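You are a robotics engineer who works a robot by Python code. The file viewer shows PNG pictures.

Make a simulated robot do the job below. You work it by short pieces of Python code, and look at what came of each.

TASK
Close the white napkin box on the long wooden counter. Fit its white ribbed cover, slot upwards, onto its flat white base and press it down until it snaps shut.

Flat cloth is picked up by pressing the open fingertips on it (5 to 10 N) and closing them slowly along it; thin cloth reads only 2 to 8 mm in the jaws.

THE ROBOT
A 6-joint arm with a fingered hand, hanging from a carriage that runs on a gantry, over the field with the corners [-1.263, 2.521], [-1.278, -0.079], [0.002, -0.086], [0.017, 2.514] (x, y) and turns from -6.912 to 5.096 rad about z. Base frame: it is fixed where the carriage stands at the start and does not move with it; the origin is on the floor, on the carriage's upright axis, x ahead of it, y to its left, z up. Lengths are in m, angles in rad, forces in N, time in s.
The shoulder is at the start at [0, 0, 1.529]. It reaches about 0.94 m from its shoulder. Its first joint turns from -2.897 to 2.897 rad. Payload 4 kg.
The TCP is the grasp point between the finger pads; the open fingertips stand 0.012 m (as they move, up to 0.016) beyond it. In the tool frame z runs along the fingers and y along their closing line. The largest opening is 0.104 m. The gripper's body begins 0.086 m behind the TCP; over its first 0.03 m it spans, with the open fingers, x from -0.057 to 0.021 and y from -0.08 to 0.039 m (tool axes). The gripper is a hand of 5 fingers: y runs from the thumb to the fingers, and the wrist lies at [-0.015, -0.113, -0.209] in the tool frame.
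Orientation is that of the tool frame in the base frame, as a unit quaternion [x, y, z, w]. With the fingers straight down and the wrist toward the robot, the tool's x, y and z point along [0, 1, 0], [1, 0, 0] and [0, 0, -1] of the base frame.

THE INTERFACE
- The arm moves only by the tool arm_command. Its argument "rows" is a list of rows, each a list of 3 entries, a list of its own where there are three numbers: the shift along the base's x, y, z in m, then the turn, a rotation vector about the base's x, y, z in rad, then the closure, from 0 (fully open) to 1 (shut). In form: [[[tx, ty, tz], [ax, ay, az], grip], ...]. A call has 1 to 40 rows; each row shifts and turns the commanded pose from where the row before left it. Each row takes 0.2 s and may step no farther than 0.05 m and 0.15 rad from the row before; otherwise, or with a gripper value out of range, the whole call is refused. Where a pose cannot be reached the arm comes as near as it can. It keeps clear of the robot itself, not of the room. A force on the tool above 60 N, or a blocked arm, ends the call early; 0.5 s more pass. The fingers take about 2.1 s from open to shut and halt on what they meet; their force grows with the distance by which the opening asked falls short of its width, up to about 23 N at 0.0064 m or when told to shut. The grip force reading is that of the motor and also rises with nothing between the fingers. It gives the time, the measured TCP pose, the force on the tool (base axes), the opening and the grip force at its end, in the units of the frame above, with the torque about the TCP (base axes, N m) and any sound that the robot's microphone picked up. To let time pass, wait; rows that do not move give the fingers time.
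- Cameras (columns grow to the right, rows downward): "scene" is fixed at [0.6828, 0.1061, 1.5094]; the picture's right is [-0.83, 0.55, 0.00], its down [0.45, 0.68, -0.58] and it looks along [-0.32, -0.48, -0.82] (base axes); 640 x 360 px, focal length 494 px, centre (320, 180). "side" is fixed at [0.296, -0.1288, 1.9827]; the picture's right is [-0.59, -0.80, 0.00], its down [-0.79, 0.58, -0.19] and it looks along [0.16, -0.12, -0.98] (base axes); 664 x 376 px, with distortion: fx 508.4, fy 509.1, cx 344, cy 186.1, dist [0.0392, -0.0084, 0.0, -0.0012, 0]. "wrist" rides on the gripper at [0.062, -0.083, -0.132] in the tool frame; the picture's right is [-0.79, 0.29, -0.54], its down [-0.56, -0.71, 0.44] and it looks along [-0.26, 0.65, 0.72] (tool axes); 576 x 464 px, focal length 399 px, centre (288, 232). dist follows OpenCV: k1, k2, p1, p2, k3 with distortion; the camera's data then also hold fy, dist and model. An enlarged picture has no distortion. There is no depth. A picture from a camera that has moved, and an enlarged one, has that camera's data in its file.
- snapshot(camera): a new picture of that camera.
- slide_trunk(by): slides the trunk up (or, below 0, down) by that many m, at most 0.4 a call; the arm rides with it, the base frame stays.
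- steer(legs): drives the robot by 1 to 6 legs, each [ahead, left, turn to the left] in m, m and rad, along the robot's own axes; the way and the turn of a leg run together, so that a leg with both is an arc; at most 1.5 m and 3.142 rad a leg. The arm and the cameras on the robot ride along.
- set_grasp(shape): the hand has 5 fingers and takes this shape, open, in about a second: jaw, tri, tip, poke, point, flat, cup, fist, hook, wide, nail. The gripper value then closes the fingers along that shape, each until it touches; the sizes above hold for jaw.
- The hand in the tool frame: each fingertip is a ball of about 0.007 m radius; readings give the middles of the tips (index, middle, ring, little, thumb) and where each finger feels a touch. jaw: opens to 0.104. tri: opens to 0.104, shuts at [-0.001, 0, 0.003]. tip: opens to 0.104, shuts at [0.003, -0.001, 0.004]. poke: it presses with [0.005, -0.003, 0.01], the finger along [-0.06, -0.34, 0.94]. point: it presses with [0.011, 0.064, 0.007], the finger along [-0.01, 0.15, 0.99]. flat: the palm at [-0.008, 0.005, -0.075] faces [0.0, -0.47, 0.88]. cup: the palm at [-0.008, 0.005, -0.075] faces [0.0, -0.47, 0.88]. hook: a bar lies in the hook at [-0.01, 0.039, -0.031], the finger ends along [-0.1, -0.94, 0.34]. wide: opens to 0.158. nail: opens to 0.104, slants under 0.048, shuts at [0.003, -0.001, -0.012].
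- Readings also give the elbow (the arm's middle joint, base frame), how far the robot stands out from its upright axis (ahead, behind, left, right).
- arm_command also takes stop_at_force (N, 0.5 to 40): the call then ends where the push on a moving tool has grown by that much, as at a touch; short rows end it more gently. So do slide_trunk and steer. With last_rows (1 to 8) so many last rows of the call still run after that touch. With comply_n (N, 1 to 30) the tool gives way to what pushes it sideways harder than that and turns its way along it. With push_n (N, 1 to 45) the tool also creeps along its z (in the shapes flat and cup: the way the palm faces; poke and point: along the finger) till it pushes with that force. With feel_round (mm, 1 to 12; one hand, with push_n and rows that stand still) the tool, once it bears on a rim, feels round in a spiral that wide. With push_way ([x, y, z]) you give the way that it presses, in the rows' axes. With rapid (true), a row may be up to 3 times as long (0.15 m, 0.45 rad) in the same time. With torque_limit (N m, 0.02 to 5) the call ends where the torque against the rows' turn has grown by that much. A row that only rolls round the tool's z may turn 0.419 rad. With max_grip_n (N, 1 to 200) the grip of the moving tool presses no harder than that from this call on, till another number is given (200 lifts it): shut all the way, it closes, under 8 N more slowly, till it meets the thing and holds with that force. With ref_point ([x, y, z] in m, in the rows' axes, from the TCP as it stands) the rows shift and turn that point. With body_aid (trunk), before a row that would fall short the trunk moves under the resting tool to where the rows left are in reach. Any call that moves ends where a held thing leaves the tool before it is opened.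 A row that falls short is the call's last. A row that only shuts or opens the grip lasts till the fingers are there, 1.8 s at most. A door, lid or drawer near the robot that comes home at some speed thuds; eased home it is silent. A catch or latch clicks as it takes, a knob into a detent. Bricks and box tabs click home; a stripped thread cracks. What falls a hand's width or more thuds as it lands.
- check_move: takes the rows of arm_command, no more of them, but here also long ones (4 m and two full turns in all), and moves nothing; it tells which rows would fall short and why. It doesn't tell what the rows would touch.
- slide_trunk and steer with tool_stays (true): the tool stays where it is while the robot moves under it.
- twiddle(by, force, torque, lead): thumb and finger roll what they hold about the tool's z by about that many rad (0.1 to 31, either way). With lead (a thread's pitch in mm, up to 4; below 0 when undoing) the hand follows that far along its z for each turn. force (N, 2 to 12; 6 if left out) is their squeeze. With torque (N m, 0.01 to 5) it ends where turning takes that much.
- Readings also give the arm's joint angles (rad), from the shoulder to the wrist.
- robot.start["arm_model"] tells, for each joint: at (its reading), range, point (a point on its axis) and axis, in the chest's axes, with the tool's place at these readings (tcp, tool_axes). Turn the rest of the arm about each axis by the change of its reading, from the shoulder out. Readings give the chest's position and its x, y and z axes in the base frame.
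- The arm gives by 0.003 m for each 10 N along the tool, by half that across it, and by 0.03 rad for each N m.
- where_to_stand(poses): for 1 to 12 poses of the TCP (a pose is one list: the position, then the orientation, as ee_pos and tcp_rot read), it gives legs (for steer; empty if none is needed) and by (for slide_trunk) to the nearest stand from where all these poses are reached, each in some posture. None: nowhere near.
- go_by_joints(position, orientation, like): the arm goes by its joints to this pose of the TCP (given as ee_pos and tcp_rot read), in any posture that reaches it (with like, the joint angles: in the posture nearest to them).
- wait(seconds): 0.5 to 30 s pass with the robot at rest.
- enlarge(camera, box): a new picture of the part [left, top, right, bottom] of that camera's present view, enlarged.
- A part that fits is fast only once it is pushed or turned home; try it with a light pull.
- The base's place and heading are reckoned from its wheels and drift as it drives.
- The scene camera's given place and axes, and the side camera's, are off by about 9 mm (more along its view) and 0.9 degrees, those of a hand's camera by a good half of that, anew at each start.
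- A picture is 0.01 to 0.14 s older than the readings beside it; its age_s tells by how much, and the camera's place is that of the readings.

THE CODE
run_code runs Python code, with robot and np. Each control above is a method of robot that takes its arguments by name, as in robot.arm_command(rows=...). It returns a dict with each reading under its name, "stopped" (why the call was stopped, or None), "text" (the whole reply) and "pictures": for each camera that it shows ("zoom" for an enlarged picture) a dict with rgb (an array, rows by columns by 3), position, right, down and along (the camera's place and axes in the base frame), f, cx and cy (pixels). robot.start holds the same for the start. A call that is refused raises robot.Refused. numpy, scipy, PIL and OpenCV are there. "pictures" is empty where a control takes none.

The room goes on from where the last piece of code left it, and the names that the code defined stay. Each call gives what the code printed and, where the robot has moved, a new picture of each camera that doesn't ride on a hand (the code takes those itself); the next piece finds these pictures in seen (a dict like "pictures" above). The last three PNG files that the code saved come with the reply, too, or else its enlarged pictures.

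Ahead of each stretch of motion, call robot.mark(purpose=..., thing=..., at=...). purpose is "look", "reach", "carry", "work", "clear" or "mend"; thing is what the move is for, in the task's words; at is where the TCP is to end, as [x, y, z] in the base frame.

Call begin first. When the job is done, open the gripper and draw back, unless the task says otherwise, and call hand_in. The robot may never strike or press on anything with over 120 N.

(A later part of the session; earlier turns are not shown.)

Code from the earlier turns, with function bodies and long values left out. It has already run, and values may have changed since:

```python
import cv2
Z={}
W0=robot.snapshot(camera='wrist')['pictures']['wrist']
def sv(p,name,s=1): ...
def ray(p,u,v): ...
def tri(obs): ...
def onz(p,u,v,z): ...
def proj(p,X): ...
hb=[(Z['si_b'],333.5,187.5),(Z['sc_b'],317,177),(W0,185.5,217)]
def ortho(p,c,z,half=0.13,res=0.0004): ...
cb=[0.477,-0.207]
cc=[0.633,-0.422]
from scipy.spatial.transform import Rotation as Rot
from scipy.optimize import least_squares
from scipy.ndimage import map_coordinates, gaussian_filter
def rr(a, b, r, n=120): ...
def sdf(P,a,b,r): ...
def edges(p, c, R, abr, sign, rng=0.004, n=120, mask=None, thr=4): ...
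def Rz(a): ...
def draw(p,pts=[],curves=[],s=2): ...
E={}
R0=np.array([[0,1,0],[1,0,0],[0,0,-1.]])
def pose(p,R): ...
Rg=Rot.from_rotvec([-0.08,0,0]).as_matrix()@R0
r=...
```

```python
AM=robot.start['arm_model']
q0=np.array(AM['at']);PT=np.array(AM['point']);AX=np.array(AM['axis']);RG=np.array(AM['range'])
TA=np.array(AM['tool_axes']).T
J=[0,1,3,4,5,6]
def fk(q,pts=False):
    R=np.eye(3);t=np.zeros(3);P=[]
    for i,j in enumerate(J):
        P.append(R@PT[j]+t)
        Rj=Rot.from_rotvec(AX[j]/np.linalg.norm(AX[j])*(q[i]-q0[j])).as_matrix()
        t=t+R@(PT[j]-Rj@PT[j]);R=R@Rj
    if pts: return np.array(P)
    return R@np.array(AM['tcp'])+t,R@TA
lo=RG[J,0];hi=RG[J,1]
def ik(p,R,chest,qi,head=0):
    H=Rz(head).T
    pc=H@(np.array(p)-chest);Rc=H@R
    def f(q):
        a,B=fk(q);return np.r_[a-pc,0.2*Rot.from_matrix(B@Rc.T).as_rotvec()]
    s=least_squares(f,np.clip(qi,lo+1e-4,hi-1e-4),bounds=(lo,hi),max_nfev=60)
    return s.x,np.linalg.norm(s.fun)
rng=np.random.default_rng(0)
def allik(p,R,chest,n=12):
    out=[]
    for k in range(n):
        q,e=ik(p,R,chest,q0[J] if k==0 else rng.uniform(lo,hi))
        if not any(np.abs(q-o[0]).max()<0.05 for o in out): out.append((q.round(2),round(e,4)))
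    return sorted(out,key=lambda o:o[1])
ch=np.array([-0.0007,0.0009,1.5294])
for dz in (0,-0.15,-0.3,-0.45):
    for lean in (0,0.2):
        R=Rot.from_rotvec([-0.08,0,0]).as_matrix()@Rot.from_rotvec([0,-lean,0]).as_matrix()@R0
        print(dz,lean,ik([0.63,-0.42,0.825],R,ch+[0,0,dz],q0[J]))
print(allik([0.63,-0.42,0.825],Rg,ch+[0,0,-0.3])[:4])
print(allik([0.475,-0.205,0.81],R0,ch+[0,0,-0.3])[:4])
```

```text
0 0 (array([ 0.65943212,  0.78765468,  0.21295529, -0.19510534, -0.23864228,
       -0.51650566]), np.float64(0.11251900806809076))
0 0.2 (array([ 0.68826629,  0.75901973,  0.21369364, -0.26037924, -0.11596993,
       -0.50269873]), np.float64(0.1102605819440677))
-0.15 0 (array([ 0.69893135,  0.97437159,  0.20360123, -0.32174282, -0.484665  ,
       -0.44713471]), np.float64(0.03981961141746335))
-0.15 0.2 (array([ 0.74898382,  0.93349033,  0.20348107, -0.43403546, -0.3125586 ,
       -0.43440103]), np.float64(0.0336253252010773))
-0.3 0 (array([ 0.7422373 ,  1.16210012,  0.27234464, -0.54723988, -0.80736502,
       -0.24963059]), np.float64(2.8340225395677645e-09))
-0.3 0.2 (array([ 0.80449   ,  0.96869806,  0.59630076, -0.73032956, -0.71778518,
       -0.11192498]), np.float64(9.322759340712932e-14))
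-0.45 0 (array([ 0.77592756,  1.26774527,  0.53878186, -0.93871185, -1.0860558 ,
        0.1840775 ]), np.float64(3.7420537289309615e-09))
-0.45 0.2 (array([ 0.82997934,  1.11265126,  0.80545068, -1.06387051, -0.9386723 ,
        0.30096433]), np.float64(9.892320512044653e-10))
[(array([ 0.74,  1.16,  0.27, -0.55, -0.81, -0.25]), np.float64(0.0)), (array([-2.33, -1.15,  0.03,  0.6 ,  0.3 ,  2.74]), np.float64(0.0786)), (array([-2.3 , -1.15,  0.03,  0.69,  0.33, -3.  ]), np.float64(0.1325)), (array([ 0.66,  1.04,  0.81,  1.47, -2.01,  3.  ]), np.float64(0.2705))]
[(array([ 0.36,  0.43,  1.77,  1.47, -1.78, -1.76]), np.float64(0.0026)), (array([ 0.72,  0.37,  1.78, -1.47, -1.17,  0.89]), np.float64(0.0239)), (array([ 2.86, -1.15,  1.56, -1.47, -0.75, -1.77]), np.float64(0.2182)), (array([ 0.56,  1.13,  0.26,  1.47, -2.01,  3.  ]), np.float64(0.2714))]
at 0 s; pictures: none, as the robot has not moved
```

```python
def Rt(lean=0,tilt=0,yaw=0): return Rz(yaw)@Rot.from_rotvec([tilt,0,0]).as_matrix()@Rot.from_rotvec([0,-lean,0]).as_matrix()@R0
for lean in (-0.15,0,0.15):
  for dz in (-0.1,-0.15,-0.2,-0.25,-0.3,-0.35):
    s='lean %.2f dz %.2f '%(lean,dz)
    for p,R in (([0.63,-0.42,0.825],Rt(lean,-0.08)),([0.63,-0.42,0.90],Rt(lean,-0.08)),([0.475,-0.205,0.81],Rt(lean,0,0.035)),([0.475,-0.205,0.89],Rt(lean,0,0.035))):
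        q,e=ik(p,R,ch+[0,0,dz],q0[J]); s+=' | e%.3f el%.2f j5 %.2f'%(e,q[2],q[3])
    print(s)

def corr(p,c):
    q=dict(p);R=Rot.from_rotvec(c[3:]).as_matrix()
    q['position']=p['position']+c[:3]
    for k in ('right','down','along'): q[k]=R@p[k]
    return q
def back(p,uv,c,R):
    d=((uv[:,0:1]-p['cx'])/p['f'])*p['right']+((uv[:,1:2]-p['cy'])/p['f'])*p['down']+p['along']
    o=(p['position']-c)@R;d=d@R
    return (o+d*(-o[2]/d[:,2])[:,None])[:,:2]
def res(x):
    cs,cc_,cw=x[0:6],x[6:12],x[12:18]
    b=x[18:22];bo=x[22:25];ho=x[25:28];s=x[28:31];sr=x[31:34];so=x[34:37]
    r=[cs[:3]/0.006,cs[3:]/0.009,cc_[:3]/0.006,cc_[3:]/0.009,cw[:3]/0.0035,cw[3:]/0.005]
    Rb=Rz(b[3]);Rs=Rot.from_rotvec(sr).as_matrix()
    for p,c,k in ((Z['si_b'],cs,'si'),(Z['sc_b'],cc_,'sc'),(W0,cw,'w')):
        q=corr(p,c)
        P=back(q,E['out_'+k],b[:3],Rb)
        if k=='w': P=P[P[:,0]<0.03]
        r.append(sdf(P,*bo)/0.002)
        r.append(sdf(back(q,E['hole_'+k],b[:3],Rb),*ho)/0.002)
    r.append(sdf(back(corr(Z['si_c'],cs),E['slot_si'],s,Rs),*so)/0.001)
    r.append(sdf(back(corr(Z['sc_c2'],cc_),E['slot_sc'],s,Rs),*so)/0.001)
    r.append([sr[1]/0.03])
    return np.concatenate(r)
P=back(W0,E['out_w'],np.array([0.475,-0.2035,0.763]),Rz(0.04));E['out_w']=E['out_w'][P[:,0]<0.02]
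x0=np.r_[np.zeros(18),0.475,-0.206,0.763,0.037,0.0665,0.0985,0.036,0.018,0.029,0.017,0.63,-0.42,0.867,-0.08,0,0.01,0.0205,0.054,0.012]
S=least_squares(res,x0,x_scale=0.01);x=S.x
sd=np.sqrt(np.diag(np.linalg.pinv(S.jac.T@S.jac)))
np.set_printoptions(precision=4,suppress=True,linewidth=160)
for n,a,b in (('side',0,6),('scene',6,12),('wrist',12,18),('base',18,22),('bo',22,25),('ho',25,28),('slot',28,31),('srot',31,34),('so',34,37)): print(n,x[a:b],sd[a:b])
print(np.sqrt(np.mean(S.fun**2)))
X1=x.copy()
```

```text
lean -0.15 dz -0.10  | e0.069 el0.21 j5 -0.20 | e0.041 el0.20 j5 -0.25 | e0.000 el1.25 j5 -0.62 | e0.000 el1.44 j5 -1.08
lean -0.15 dz -0.15  | e0.049 el0.21 j5 -0.23 | e0.026 el0.20 j5 -0.30 | e0.000 el1.39 j5 -0.87 | e0.003 el1.49 j5 -1.47
lean -0.15 dz -0.20  | e0.033 el0.20 j5 -0.27 | e0.015 el0.18 j5 -0.35 | e0.000 el1.46 j5 -1.24 | e0.033 el1.63 j5 -1.47
lean -0.15 dz -0.25  | e0.020 el0.19 j5 -0.33 | e0.007 el0.16 j5 -0.42 | e0.015 el1.54 j5 -1.47 | e0.060 el1.77 j5 -1.47
lean -0.15 dz -0.30  | e0.011 el0.18 j5 -0.38 | e0.002 el0.14 j5 -0.48 | e0.044 el1.68 j5 -1.47 | e0.085 el1.89 j5 -1.47
lean -0.15 dz -0.35  | e0.004 el0.15 j5 -0.45 | e0.000 el0.14 j5 -0.56 | e0.070 el1.82 j5 -1.47 | e0.109 el2.00 j5 -1.47
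lean 0.00 dz -0.10  | e0.061 el0.21 j5 -0.27 | e0.031 el0.20 j5 -0.35 | e0.000 el1.30 j5 -0.67 | e0.000 el1.53 j5 -0.99
lean 0.00 dz -0.15  | e0.040 el0.20 j5 -0.32 | e0.016 el0.19 j5 -0.41 | e0.000 el1.45 j5 -0.85 | e0.000 el1.61 j5 -1.31
lean 0.00 dz -0.20  | e0.023 el0.19 j5 -0.38 | e0.004 el0.17 j5 -0.48 | e0.000 el1.56 j5 -1.11 | e0.016 el1.72 j5 -1.47
lean 0.00 dz -0.25  | e0.009 el0.18 j5 -0.45 | e0.000 el0.42 j5 -0.63 | e0.000 el1.64 j5 -1.46 | e0.041 el1.84 j5 -1.47
lean 0.00 dz -0.30  | e0.000 el0.27 j5 -0.55 | e0.000 el0.53 j5 -0.77 | e0.026 el1.77 j5 -1.47 | e0.065 el1.96 j5 -1.47
lean 0.00 dz -0.35  | e0.000 el0.49 j5 -0.70 | e0.000 el0.55 j5 -0.89 | e0.051 el1.89 j5 -1.47 | e0.088 el2.05 j5 -1.47
lean 0.15 dz -0.10  | e0.056 el0.21 j5 -0.34 | e0.025 el0.20 j5 -0.44 | e0.000 el1.32 j5 -0.70 | e0.000 el1.57 j5 -0.93
lean 0.15 dz -0.15  | e0.034 el0.20 j5 -0.41 | e0.009 el0.19 j5 -0.52 | e0.000 el1.49 j5 -0.83 | e0.000 el1.68 j5 -1.16
lean 0.15 dz -0.20  | e0.016 el0.19 j5 -0.48 | e0.000 el0.43 j5 -0.64 | e0.000 el1.62 j5 -1.01 | e0.000 el1.77 j5 -1.44
lean 0.15 dz -0.25  | e0.002 el0.18 j5 -0.56 | e0.000 el0.63 j5 -0.76 | e0.000 el1.72 j5 -1.26 | e0.021 el1.89 j5 -1.47
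lean 0.15 dz -0.30  | e0.000 el0.55 j5 -0.70 | e0.000 el0.72 j5 -0.88 | e0.007 el1.82 j5 -1.47 | e0.044 el2.00 j5 -1.47
lean 0.15 dz -0.35  | e0.000 el0.68 j5 -0.82 | e0.000 el0.75 j5 -0.99 | e0.031 el1.94 j5 -1.47 | e0.066 el2.09 j5 -1.47
side [ 0.0006  0.0005  0.0023  0.0012 -0.0044  0.    ] [0.0052 0.0052 0.005  0.0047 0.0046 0.0056]
scene [-0.0037  0.0027 -0.0041  0.0101 -0.0037  0.0006] [0.0047 0.0043 0.0038 0.0049 0.006  0.0058]
wrist [ 0.0011 -0.0011  0.0006  0.0007 -0.0031 -0.0018] [0.0031 0.0032 0.0033 0.0046 0.0047 0.0045]
base [ 0.4817 -0.2048  0.7579  0.0415] [0.0035 0.0036 0.0055 0.0059]
bo [0.0667 0.0994 0.0384] [0.0005 0.0008 0.0009]
ho [0.018  0.0291 0.018 ] [0.0003 0.0006 0.0014]
slot [ 0.6364 -0.4197  0.8567] [0.0042 0.0043 0.0053]
srot [-0.0615 -0.0118  0.0116] [0.0107 0.0143 0.0063]
so [0.0206 0.0536 0.0131] [0.0002 0.0005 0.0006]
0.14948104988762387
at 0 s; pictures: none, as the robot has not moved
```

```python
for f in (0.5,0.6,0.65,0.7,0.75,0.8):
  for z in (0.97,1.0):
    p=np.array([0.318+f*0.318,-0.251-f*0.17,z]);s='%s '%p
    for dz in (0,-0.2,-0.25,-0.3,-0.33):
        q,e=ik(p,Rt(0,-0.06*f),ch+[0,0,dz],q0[J]); s+=' | e%.3f el%.2f j5 %.2f'%(e,q[2],q[3])
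    print(s)
for z in (1.1,1.125,1.15,1.2,1.25,1.3,1.35):
    print(z,ik([0.636,-0.421,z],Rt(0,-0.06,0.012),ch,q0[J]))
# pink box corners
print(tri([(corr(Z['si'],X1[0:6]),210,86),(corr(Z['sc_c2'],X1[6:12]),210,400)]))
print(tri([(corr(Z['si'],X1[0:6]),169,160),(corr(robot.start['pictures']['scene'],X1[6:12]),195,309)]))
for u,v in ((210,86),(255,160),(128,238),(81,160)): print(onz(corr(Z['si'],X1[0:6]),u,v,0.89))
```

```text
[ 0.477 -0.336  0.97 ]  | e0.000 el1.13 j5 -0.86 | e0.039 el1.51 j5 -1.47 | e0.063 el1.62 j5 -1.47 | e0.085 el1.71 j5 -1.47 | e0.097 el1.75 j5 -1.47
[ 0.477 -0.336  1.   ]  | e0.000 el1.21 j5 -0.98 | e0.053 el1.57 j5 -1.47 | e0.076 el1.67 j5 -1.47 | e0.097 el1.75 j5 -1.47 | e0.109 el1.78 j5 -1.47
[ 0.5088 -0.353   0.97  ]  | e0.000 el0.96 j5 -0.75 | e0.017 el1.27 j5 -1.47 | e0.043 el1.33 j5 -1.47 | e0.066 el1.40 j5 -1.47 | e0.078 el1.43 j5 -1.47
[ 0.5088 -0.353   1.    ]  | e0.000 el1.05 j5 -0.85 | e0.033 el1.31 j5 -1.47 | e0.057 el1.37 j5 -1.47 | e0.078 el1.43 j5 -1.47 | e0.091 el1.46 j5 -1.47
[ 0.5247 -0.3615  0.97  ]  | e0.000 el0.85 j5 -0.69 | e0.004 el1.18 j5 -1.47 | e0.030 el1.18 j5 -1.47 | e0.052 el0.96 j5 -1.47 | e0.055 el0.41 j5 -1.47
[ 0.5247 -0.3615  1.    ]  | e0.000 el0.96 j5 -0.78 | e0.020 el1.18 j5 -1.47 | e0.044 el1.16 j5 -1.47 | e0.055 el0.41 j5 -1.47 | e0.056 el0.27 j5 -1.47
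[ 0.5406 -0.37    0.97  ]  | e0.000 el0.72 j5 -0.63 | e0.000 el1.10 j5 -1.39 | e0.015 el1.07 j5 -1.47 | e0.035 el0.86 j5 -1.47 | e0.042 el0.58 j5 -1.47
[ 0.5406 -0.37    1.    ]  | e0.000 el0.85 j5 -0.72 | e0.005 el1.09 j5 -1.47 | e0.028 el1.00 j5 -1.47 | e0.042 el0.58 j5 -1.47 | e0.044 el0.41 j5 -1.47
[ 0.5565 -0.3785  0.97  ]  | e0.000 el0.55 j5 -0.57 | e0.000 el1.02 j5 -1.27 | e0.000 el1.01 j5 -1.46 | e0.019 el0.88 j5 -1.47 | e0.027 el0.71 j5 -1.47
[ 0.5565 -0.3785  1.    ]  | e0.000 el0.72 j5 -0.65 | e0.000 el1.02 j5 -1.39 | e0.011 el0.95 j5 -1.47 | e0.027 el0.71 j5 -1.47 | e0.031 el0.55 j5 -1.47
[ 0.5724 -0.387   0.97  ]  | e0.002 el0.19 j5 -0.47 | e0.000 el0.94 j5 -1.15 | e0.000 el0.93 j5 -1.33 | e0.002 el0.89 j5 -1.47 | e0.010 el0.79 j5 -1.47
[ 0.5724 -0.387   1.    ]  | e0.000 el0.54 j5 -0.58 | e0.000 el0.94 j5 -1.26 | e0.000 el0.91 j5 -1.42 | e0.010 el0.79 j5 -1.47 | e0.016 el0.66 j5 -1.47
1.1 (array([ 0.7324,  1.1705,  0.1725, -0.4884, -0.7076, -0.3152]), np.float64(0.01021742126140593))
1.125 (array([ 0.7382,  1.2121,  0.1624, -0.523 , -0.7468, -0.2841]), np.float64(0.005617717832536717))
1.15 (array([ 0.7435,  1.2544,  0.151 , -0.5575, -0.7831, -0.2519]), np.float64(0.0018081471814244176))
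1.2 (array([ 0.7591,  1.2297,  0.3682, -0.7152, -0.9432, -0.0701]), np.float64(2.167798121725481e-10))
1.25 (array([ 0.7687,  1.2834,  0.4155, -0.8306, -1.0151,  0.0573]), np.float64(1.3895004300546308e-11))
1.3 (array([ 0.7746,  1.3738,  0.3818, -0.9103, -1.051 ,  0.1432]), np.float64(2.3114619817578373e-09))
1.35 (array([ 0.7763,  1.4947,  0.2768, -0.9348, -1.0603,  0.1693]), np.float64(4.377536868610793e-10))
(array([ 0.7314, -0.2648,  0.9135]), [0.002, 0.002])
(array([ 0.6891, -0.1658,  0.8906]), [0.0018, 0.0018])
[ 0.7429 -0.2689  0.89  ]
[ 0.624  -0.2573  0.89  ]
[ 0.6362 -0.0657  0.89  ]
[ 0.7593 -0.0745  0.89  ]
at 0 s; pictures: none, as the robot has not moved
```

```python
for sh in ([0,-0.07,0],):
 for lean in (0,0.1):
  for dz in (-0.15,-0.18,-0.21,-0.24,-0.27,-0.3):
    s='lean %.2f dz %.2f '%(lean,dz)
    for p,R in (([0.636,-0.42,0.94],Rt(lean,-0.06,0.012)),([0.636,-0.42,0.815],Rt(lean,-0.06,0.012)),([0.636,-0.42,0.86],Rt(lean,-0.06,0.012)),([0.481,-0.205,0.81],Rt(lean,0,0.04)),([0.481,-0.205,0.84],Rt(lean,0,0.04))):
        q,e=ik(p,R,ch+sh+[0,0,dz],q0[J]); s+=' | e%.3f el%.2f j5 %.2f'%(e,q[2],q[3])
    print(s)
```

```text
lean 0.00 dz -0.15  | e0.000 el0.69 j5 -0.62 | e0.020 el0.20 j5 -0.34 | e0.004 el0.19 j5 -0.40 | e0.000 el1.58 j5 -0.69 | e0.000 el1.65 j5 -0.84
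lean 0.00 dz -0.18  | e0.000 el0.76 j5 -0.71 | e0.009 el0.20 j5 -0.38 | e0.000 el0.45 j5 -0.49 | e0.000 el1.65 j5 -0.84 | e0.000 el1.71 j5 -1.05
lean 0.00 dz -0.21  | e0.000 el0.81 j5 -0.80 | e0.000 el0.26 j5 -0.43 | e0.000 el0.62 j5 -0.57 | e0.000 el1.71 j5 -1.05 | e0.000 el1.75 j5 -1.32
lean 0.00 dz -0.24  | e0.000 el0.83 j5 -0.90 | e0.000 el0.55 j5 -0.53 | e0.000 el0.71 j5 -0.65 | e0.000 el1.75 j5 -1.32 | e0.008 el1.80 j5 -1.47
lean 0.00 dz -0.27  | e0.000 el0.84 j5 -1.00 | e0.000 el0.67 j5 -0.61 | e0.000 el0.78 j5 -0.74 | e0.008 el1.80 j5 -1.47 | e0.024 el1.88 j5 -1.47
lean 0.00 dz -0.30  | e0.000 el0.83 j5 -1.10 | e0.000 el0.75 j5 -0.69 | e0.000 el0.82 j5 -0.84 | e0.024 el1.88 j5 -1.47 | e0.039 el1.95 j5 -1.47
lean 0.10 dz -0.15  | e0.000 el0.78 j5 -0.68 | e0.015 el0.20 j5 -0.40 | e0.000 el0.32 j5 -0.49 | e0.000 el1.60 j5 -0.67 | e0.000 el1.68 j5 -0.78
lean 0.10 dz -0.18  | e0.000 el0.85 j5 -0.76 | e0.004 el0.19 j5 -0.45 | e0.000 el0.59 j5 -0.56 | e0.000 el1.68 j5 -0.78 | e0.000 el1.75 j5 -0.93
lean 0.10 dz -0.21  | e0.000 el0.90 j5 -0.85 | e0.000 el0.49 j5 -0.53 | e0.000 el0.72 j5 -0.63 | e0.000 el1.75 j5 -0.93 | e0.000 el1.81 j5 -1.13
lean 0.10 dz -0.24  | e0.000 el0.93 j5 -0.94 | e0.000 el0.66 j5 -0.60 | e0.000 el0.81 j5 -0.71 | e0.000 el1.81 j5 -1.13 | e0.000 el1.86 j5 -1.38
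lean 0.10 dz -0.27  | e0.000 el0.95 j5 -1.03 | e0.000 el0.77 j5 -0.67 | e0.000 el0.87 j5 -0.79 | e0.000 el1.86 j5 -1.38 | e0.010 el1.92 j5 -1.47
lean 0.10 dz -0.30  | e0.000 el0.95 j5 -1.12 | e0.000 el0.84 j5 -0.75 | e0.000 el0.92 j5 -0.88 | e0.010 el1.92 j5 -1.47 | e0.025 el1.99 j5 -1.47
at 0 s; pictures: none, as the robot has not moved
```

```python
robot.mark(purpose='reach',thing='white ribbed cover',at=[0.636,-0.422,0.82])
r=robot.set_grasp(shape='wide');print(r['text'])
r=robot.steer(legs=[[0,-0.07,0]]);print(r['text'])
P1=dict(r=r)
P1['w']=robot.snapshot(camera='wrist')['pictures']['wrist']
P1['sc']=robot.enlarge(camera='scene',box=[270,0,450,130])['pictures']['zoom']
P1['si']=robot.enlarge(camera='side',box=[375,160,500,290])['pictures']['zoom']
sv(P1['w'],'a.png',2);sv(P1['sc'],'b.png',2);sv(P1['si'],'c.png',2)
```

```text
time_s: 0.9
ee_pos: [0.3182, -0.2511, 0.9692]
tcp_rot: [0.707, 0.707, 0.0, 0.0]
ft_force: [0.3, -0.2, 0.2]
moment: [-0.01, 0.01, -0.02]
grip_width: 0.1553
gripper_force: 0.1
shape: wide
fingertips: [[0.0137, 0.0833, -0.0161], [-0.0102, 0.0852, -0.015], [-0.0337, 0.0837, -0.0154], [-0.0589, 0.0735, -0.0336], [-0.0006, -0.0847, -0.0139]]
joint angles: [1.15, 0.086, 0.0, 1.709, -1.456, -0.984, 0.374]
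elbow: [0.0275, -0.0638, 1.1578]
trunk travel left (down, up): [-0.479, 0.119]
robot x, y, heading: [0.0014, -0.0009, 0.001]
stands out: [0.416, 0.094, 0.094, 0.345]
chest position: [-0.0006, 0.0009, 1.5294]
chest axes: [[1.0, 0.0, 0.0], [0.0, 1.0, 0.0], [0.0, 0.0, 1.0]]
time_s: 2.2
ee_pos: [0.3176, -0.32, 0.9667]
tcp_rot: [0.707, 0.707, 0.0, 0.0]
ft_force: [-0.7, 0.5, -0.3]
moment: [-0.01, -0.02, -0.02]
grip_width: 0.1542
gripper_force: 0.0
shape: wide
fingertips: [[0.0131, 0.0851, -0.017], [-0.0104, 0.086, -0.0163], [-0.0337, 0.0859, -0.0205], [-0.0604, 0.0779, -0.0397], [-0.0001, -0.0841, -0.0144]]
joint angles: [1.15, 0.086, 0.0, 1.707, -1.456, -0.986, 0.374]
elbow: [0.0307, -0.1314, 1.1575]
trunk travel left (down, up): [-0.479, 0.119]
robot x, y, heading: [0.001, -0.0698, 0.005]
stands out: [0.417, 0.094, 0.094, 0.345]
chest position: [-0.0002, -0.0696, 1.5293]
chest axes: [[1.0, 0.0, 0.0], [0.0, 1.0, 0.0001], [0.0, -0.0001, 1.0]]
at 2 s; pictures: scene, side, a.png, b.png, c.png
```

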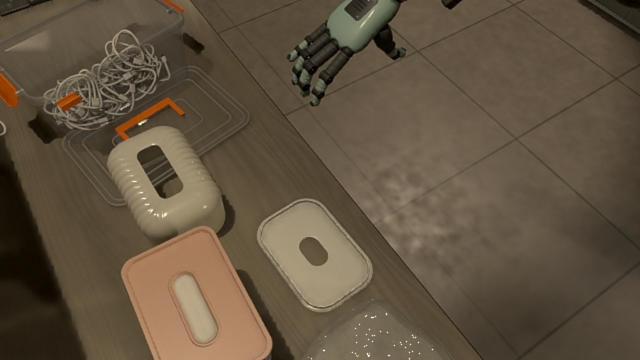

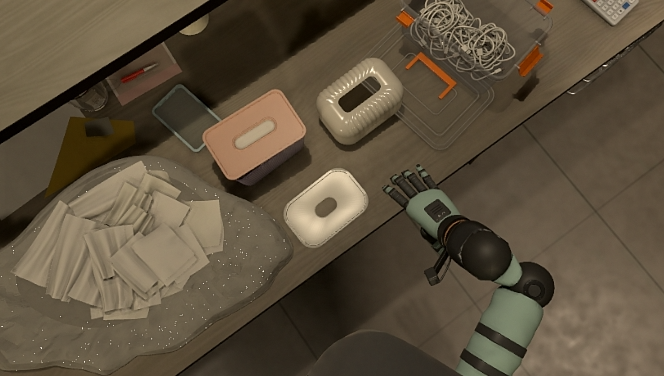

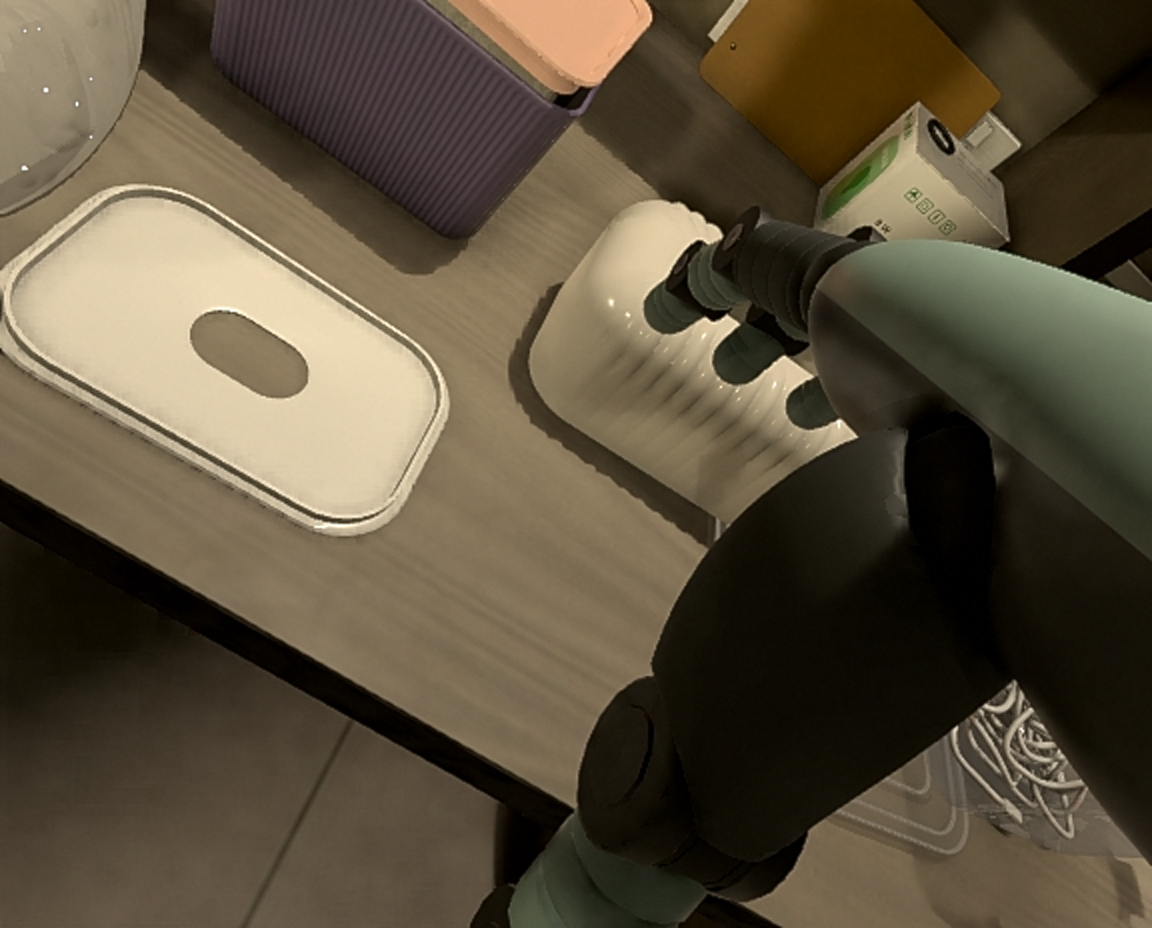

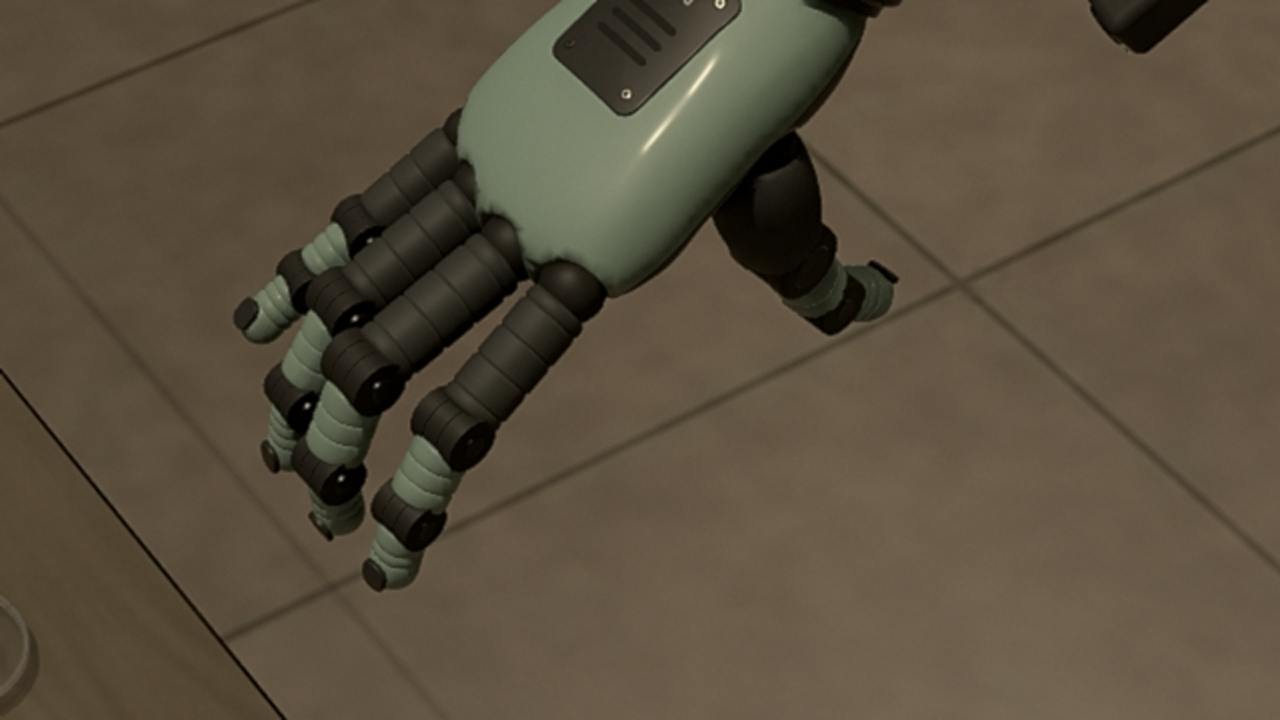

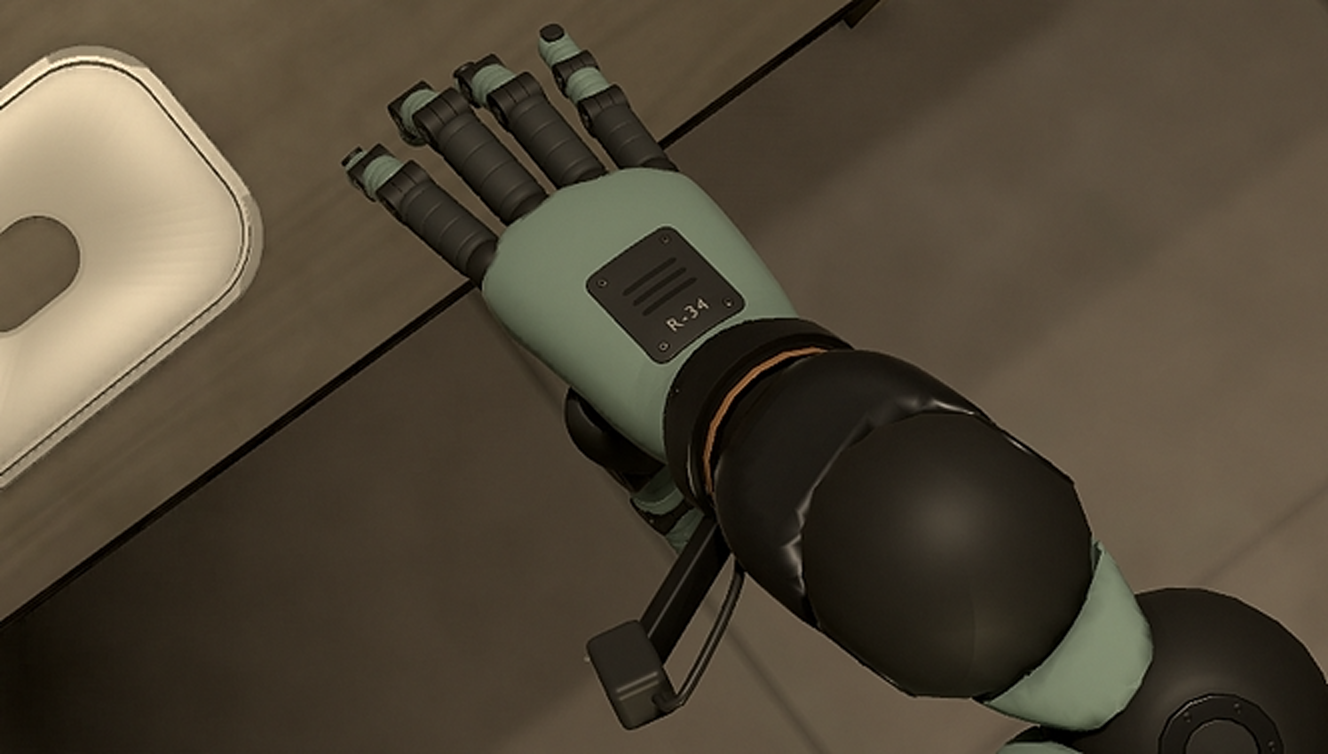

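```python
def Rq(r): return Rot.from_quat(r['tcp_rot']).as_matrix()
def tips(r): return np.array(r['fingertips'])@Rq(r).T+np.array(r['ee_pos'])
def prof(p,r,xt,res=0.0003):
    ys=np.arange(-0.13,0.13,res);zs=np.arange(-0.16,0.06,res)
    ZZ,YY=np.meshgrid(zs,ys,indexing='ij')
    P=np.stack([np.full_like(ZZ,xt),YY,ZZ],-1).reshape(-1,3)@Rq(r).T+np.array(r['ee_pos'])
    uv=proj(p,P).reshape(len(zs),len(ys),2).astype(np.float32)
    im=cv2.remap(np.ascontiguousarray(p['rgb']),uv[...,0]-0.5,uv[...,1]-0.5,cv2.INTER_CUBIC)
    im=np.clip(im*1.6,0,255).astype(np.uint8)
    for g in np.arange(-0.16,0.13,0.02):
        q=int((g+0.13)/res)
        if 0<=q<len(ys): im[::4,q]=(0,255,255);cv2.putText(im,'%.2f'%g,(q+2,12),0,0.4,(255,255,0),1)
        q=int((g+0.16)/res)
        if 0<=q<len(zs): im[q,::4]=(0,255,255);cv2.putText(im,'%.2f'%g,(2,q-2),0,0.4,(255,255,0),1)
    for t in r['fingertips']:
        cv2.circle(im,(int((t[1]+0.13)/res),int((t[2]+0.16)/res)),int(0.007/res),(255,0,0),1)
    return im
r=P1['r']
sv(np.hstack([prof(corr(P1['sc'],X1[6:12]),r,0.013),prof(corr(P1['sc'],X1[6:12]),r,0.0)]),'a.png')
T=tips(r)
sv(np.vstack([draw(P1['sc'],[proj(corr(P1['sc'],X1[6:12]),T)]),draw(P1['si'],[proj(corr(P1['si'],X1[0:6]),T)])[:,:1280]]),'b.png')
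for k,c in (('sc',X1[6:12]),('si',X1[:6]),('w',X1[12:18])): print(k,(proj(corr(P1[k],c),T)*2).round(0).tolist(),(proj(P1[k],T)*2).round(0).tolist())
```

```text
sc [[415.0, 555.0], [364.0, 503.0], [316.0, 440.0], [286.0, 316.0], [889.0, 291.0]] [[437.0, 595.0], [385.0, 545.0], [338.0, 481.0], [307.0, 359.0], [905.0, 332.0]]
si [[366.0, 179.0], [418.0, 138.0], [473.0, 97.0], [556.0, 57.0], [701.0, 554.0]] [[354.0, 169.0], [406.0, 128.0], [461.0, 87.0], [544.0, 47.0], [689.0, 545.0]]
w [[660.0, 308.0], [726.0, 361.0], [801.0, 404.0], [930.0, 448.0], [433.0, 1164.0]] [[667.0, 305.0], [734.0, 359.0], [808.0, 402.0], [937.0, 446.0], [446.0, 1154.0]]
at 2 s; pictures: a.png, b.png
```

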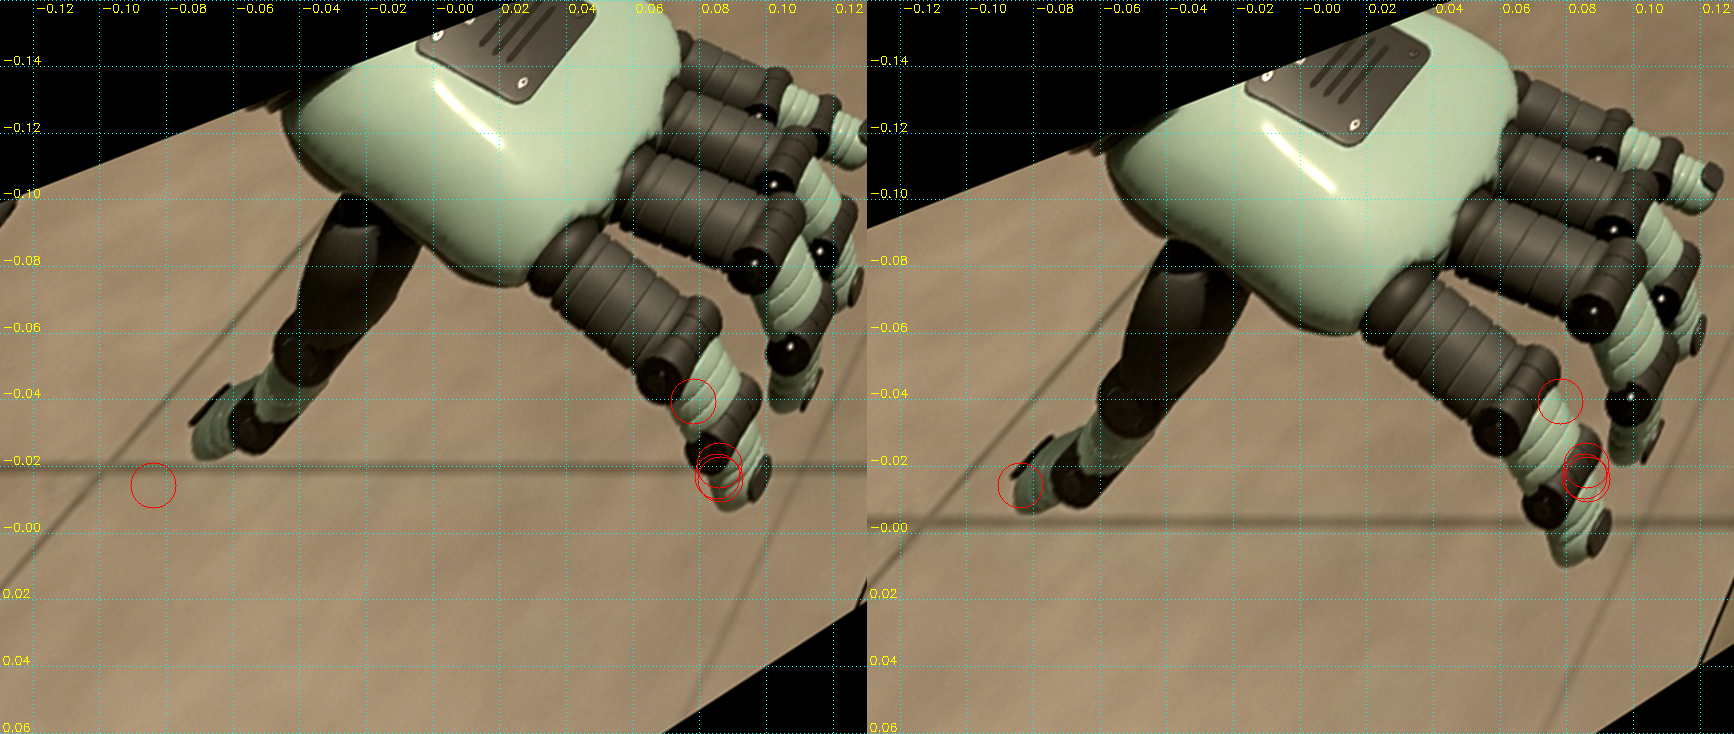

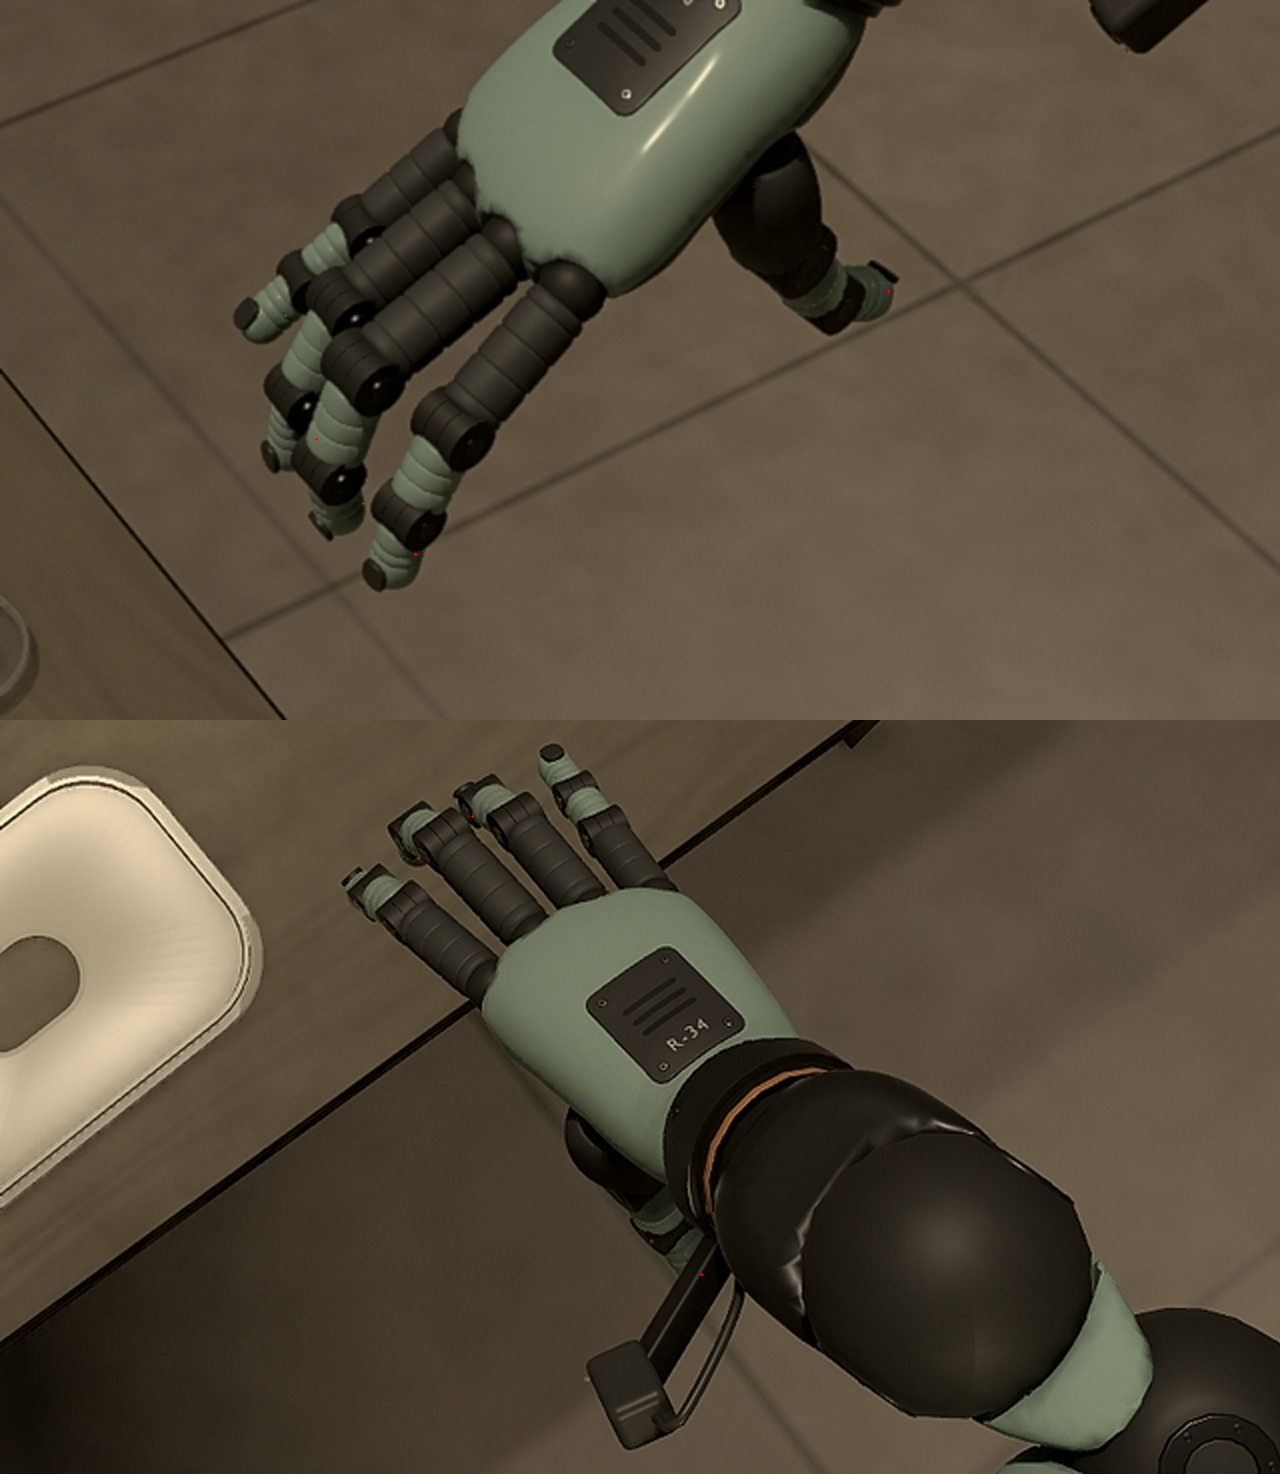

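```python
P1['th']=robot.enlarge(camera='scene',box=[365,15,420,70])['pictures']['zoom']
P1['wt']=robot.enlarge(camera='wrist',box=[200,300,420,464])['pictures']['zoom']
a=np.clip(P1['th']['rgb']*2.5,0,255).astype(np.uint8);b=np.clip(P1['wt']['rgb']*2.5,0,255).astype(np.uint8)
sv(a,'a.png',2);sv(b,'b.png',2)
r=P1['r']
def tool(X,r): return (np.array(X)-r['ee_pos'])@Rq(r)
sc=corr(P1['sc'],X1[6:12]);sc['cx']-=9;sc['cy']+=3
for n,(u,v),(a_,b_) in (('mcp',(812,268),(620,740)),('ip',(842,308),(488,925)),('idx dip',(428,528),(685,272)),('idx pip',(472,445),(733,237))):
    X,e=tri([(sc,u/2,v/2),(P1['w'],a_/2,b_/2)]);print(n,tool(X,r),e)
```

```text
mcp [ 0.0155 -0.044  -0.0551] [0.0003, 0.0003]
ip [ 0.0115 -0.062  -0.0294] [0.0001, 0.0001]
idx dip [ 0.0182  0.0795 -0.0309] [0.0006, 0.0006]
idx pip [ 0.0194  0.0668 -0.053 ] [0.0002, 0.0002]
at 2 s; pictures: a.png, b.png
```

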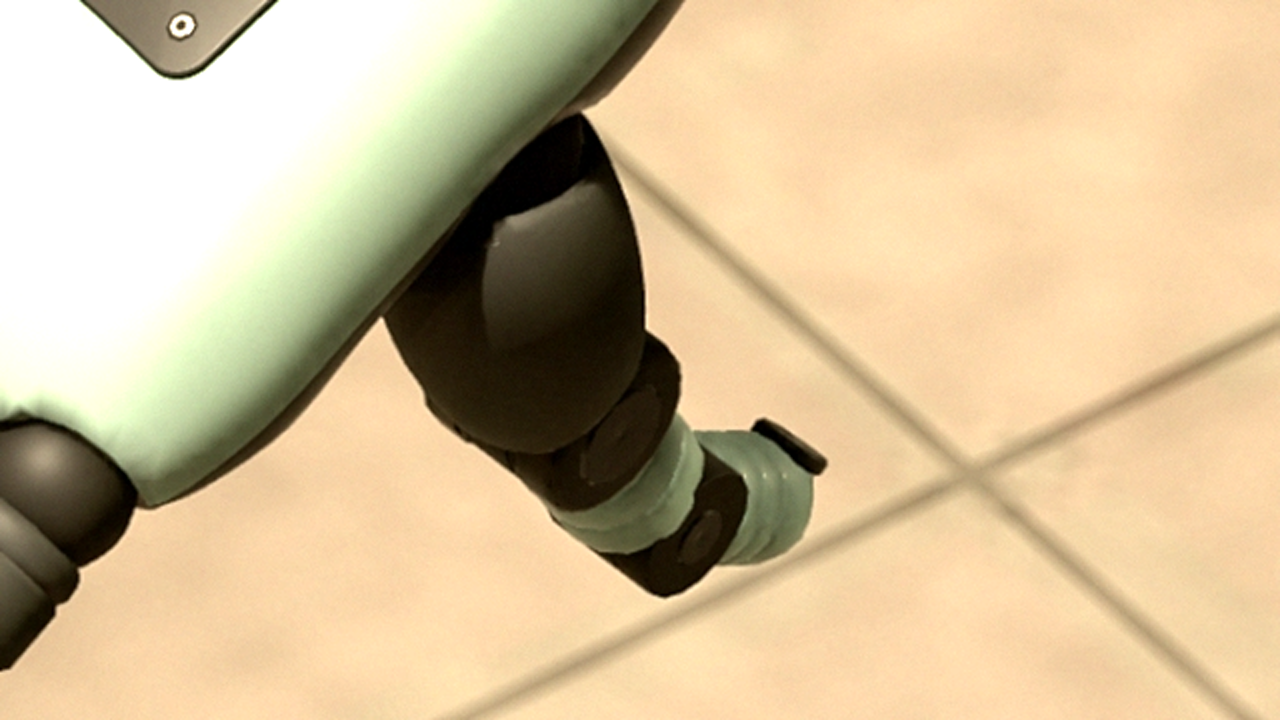

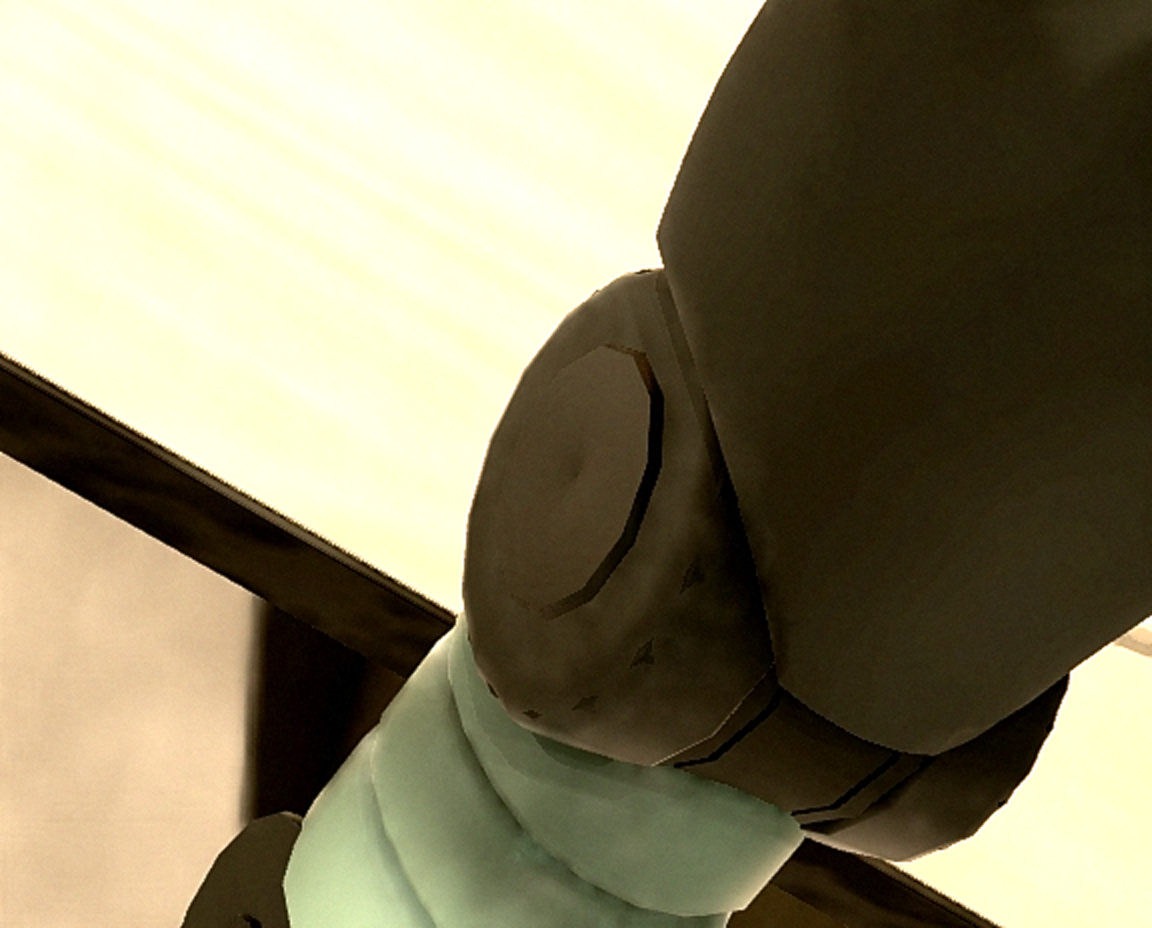

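```python
cur=P1['r']
def mkrows(path,R1,grip,n,R0_=None,ease=True):
    path=np.array([cur['ee_pos']]+list(path),float)
    if R0_ is None: R0_=Rq(cur)
    # bezier through control points
    t=np.linspace(0,1,400);C=np.repeat(path[None],400,0)
    while C.shape[1]>1: C=C[:,:-1]*(1-t)[:,None,None]+C[:,1:]*t[:,None,None]
    C=C[:,0];s=np.r_[0,np.cumsum(np.linalg.norm(np.diff(C,axis=0),axis=1)+1e-12)]
    w=np.ones(n)
    if ease and n>=5: w[0]=w[-1]=0.35;w[1]=w[-2]=0.75
    f=np.r_[0,np.cumsum(w)]/w.sum()
    Q=np.stack([np.interp(f*s[-1],s,C[:,i]) for i in range(3)],1)
    rv=Rot.from_matrix(R1@R0_.T).as_rotvec()
    return [[(Q[i+1]-Q[i]).tolist(),(rv*(f[i+1]-f[i])).tolist(),grip] for i in range(n)]
def show(r):
    print(r['text'])
Rg=Rt(0,-0.06,0.012)
rows=mkrows([[0.628,-0.4175,1.062]],Rg,0,11)
c=robot.check_move(rows=rows);print(c['text'])
if 'fall short: row' not in c['text']:
    cur=robot.arm_command(rows=rows);show(cur)
    P2=dict(r=cur,w=robot.snapshot(camera='wrist')['pictures']['wrist'])
    cur=robot.slide_trunk(by=-0.16);show(cur)
    P3=dict(r=cur,w=robot.snapshot(camera='wrist')['pictures']['wrist'])
    P3['sc']=robot.enlarge(camera='scene',box=[70,70,260,250])['pictures']['zoom']
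    P3['si']=robot.enlarge(camera='side',box=[295,35,430,160])['pictures']['zoom']
    sv(np.hstack([P2['w']['rgb'],P3['w']['rgb']]),'a.png',1.6);sv(P3['sc'],'b.png',2);sv(P3['si'],'c.png',2)
```

```text
every row is in reach
fingertips at the last pose, as now bent (base frame): [[0.712, -0.402, 1.08], [0.714, -0.426, 1.081], [0.714, -0.449, 1.086], [0.706, -0.474, 1.107], [0.543, -0.418, 1.078]]
time_s: 4.8
ee_pos: [0.6284, -0.4178, 1.065]
tcp_rot: [0.703, 0.71, -0.023, 0.02]
ft_force: [0.5, -0.7, -0.5]
moment: [0.0, -0.01, 0.01]
grip_width: 0.1542
gripper_force: 0.0
shape: wide
fingertips: [[0.0131, 0.0851, -0.017], [-0.0104, 0.086, -0.0163], [-0.0337, 0.0859, -0.0205], [-0.0604, 0.0779, -0.0397], [-0.0001, -0.0841, -0.0144]]
joint angles: [0.667, 0.881, 0.0, 0.668, -0.579, -0.911, -0.12]
elbow: [0.2428, -0.2625, 1.3216]
joints allow a turn about the tool's z of: [1.222, -0.175]
trunk travel left (down, up): [-0.479, 0.119]
robot x, y, heading: [0.0009, -0.0702, 0.005]
stands out: [0.729, 0.1, 0.1, 0.414]
chest position: [-0.0003, -0.0699, 1.5293]
chest axes: [[1.0, 0.0, -0.0001], [0.0, 1.0, 0.0001], [0.0001, -0.0001, 1.0]]
time_s: 7.3
ee_pos: [0.6295, -0.4185, 0.9047]
tcp_rot: [0.703, 0.71, -0.023, 0.021]
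ft_force: [-0.3, -0.2, -0.5]
moment: [0.0, -0.01, 0.0]
grip_width: 0.1542
gripper_force: 0.0
shape: wide
fingertips: [[0.0131, 0.0851, -0.017], [-0.0104, 0.086, -0.0163], [-0.0337, 0.0859, -0.0205], [-0.0604, 0.0779, -0.0397], [-0.0001, -0.0841, -0.0144]]
joint angles: [0.667, 0.876, 0.0, 0.675, -0.579, -0.911, -0.12]
elbow: [0.2463, -0.2635, 1.158]
trunk travel left (down, up): [-0.319, 0.279]
robot x, y, heading: [0.001, -0.0702, 0.005]
stands out: [0.729, 0.1, 0.1, 0.414]
chest position: [0.0001, -0.0693, 1.3699]
chest axes: [[1.0, 0.0, 0.0], [0.0, 1.0, 0.0], [0.0, 0.0, 1.0]]
at 7 s; pictures: scene, side, a.png, b.png, c.png
```

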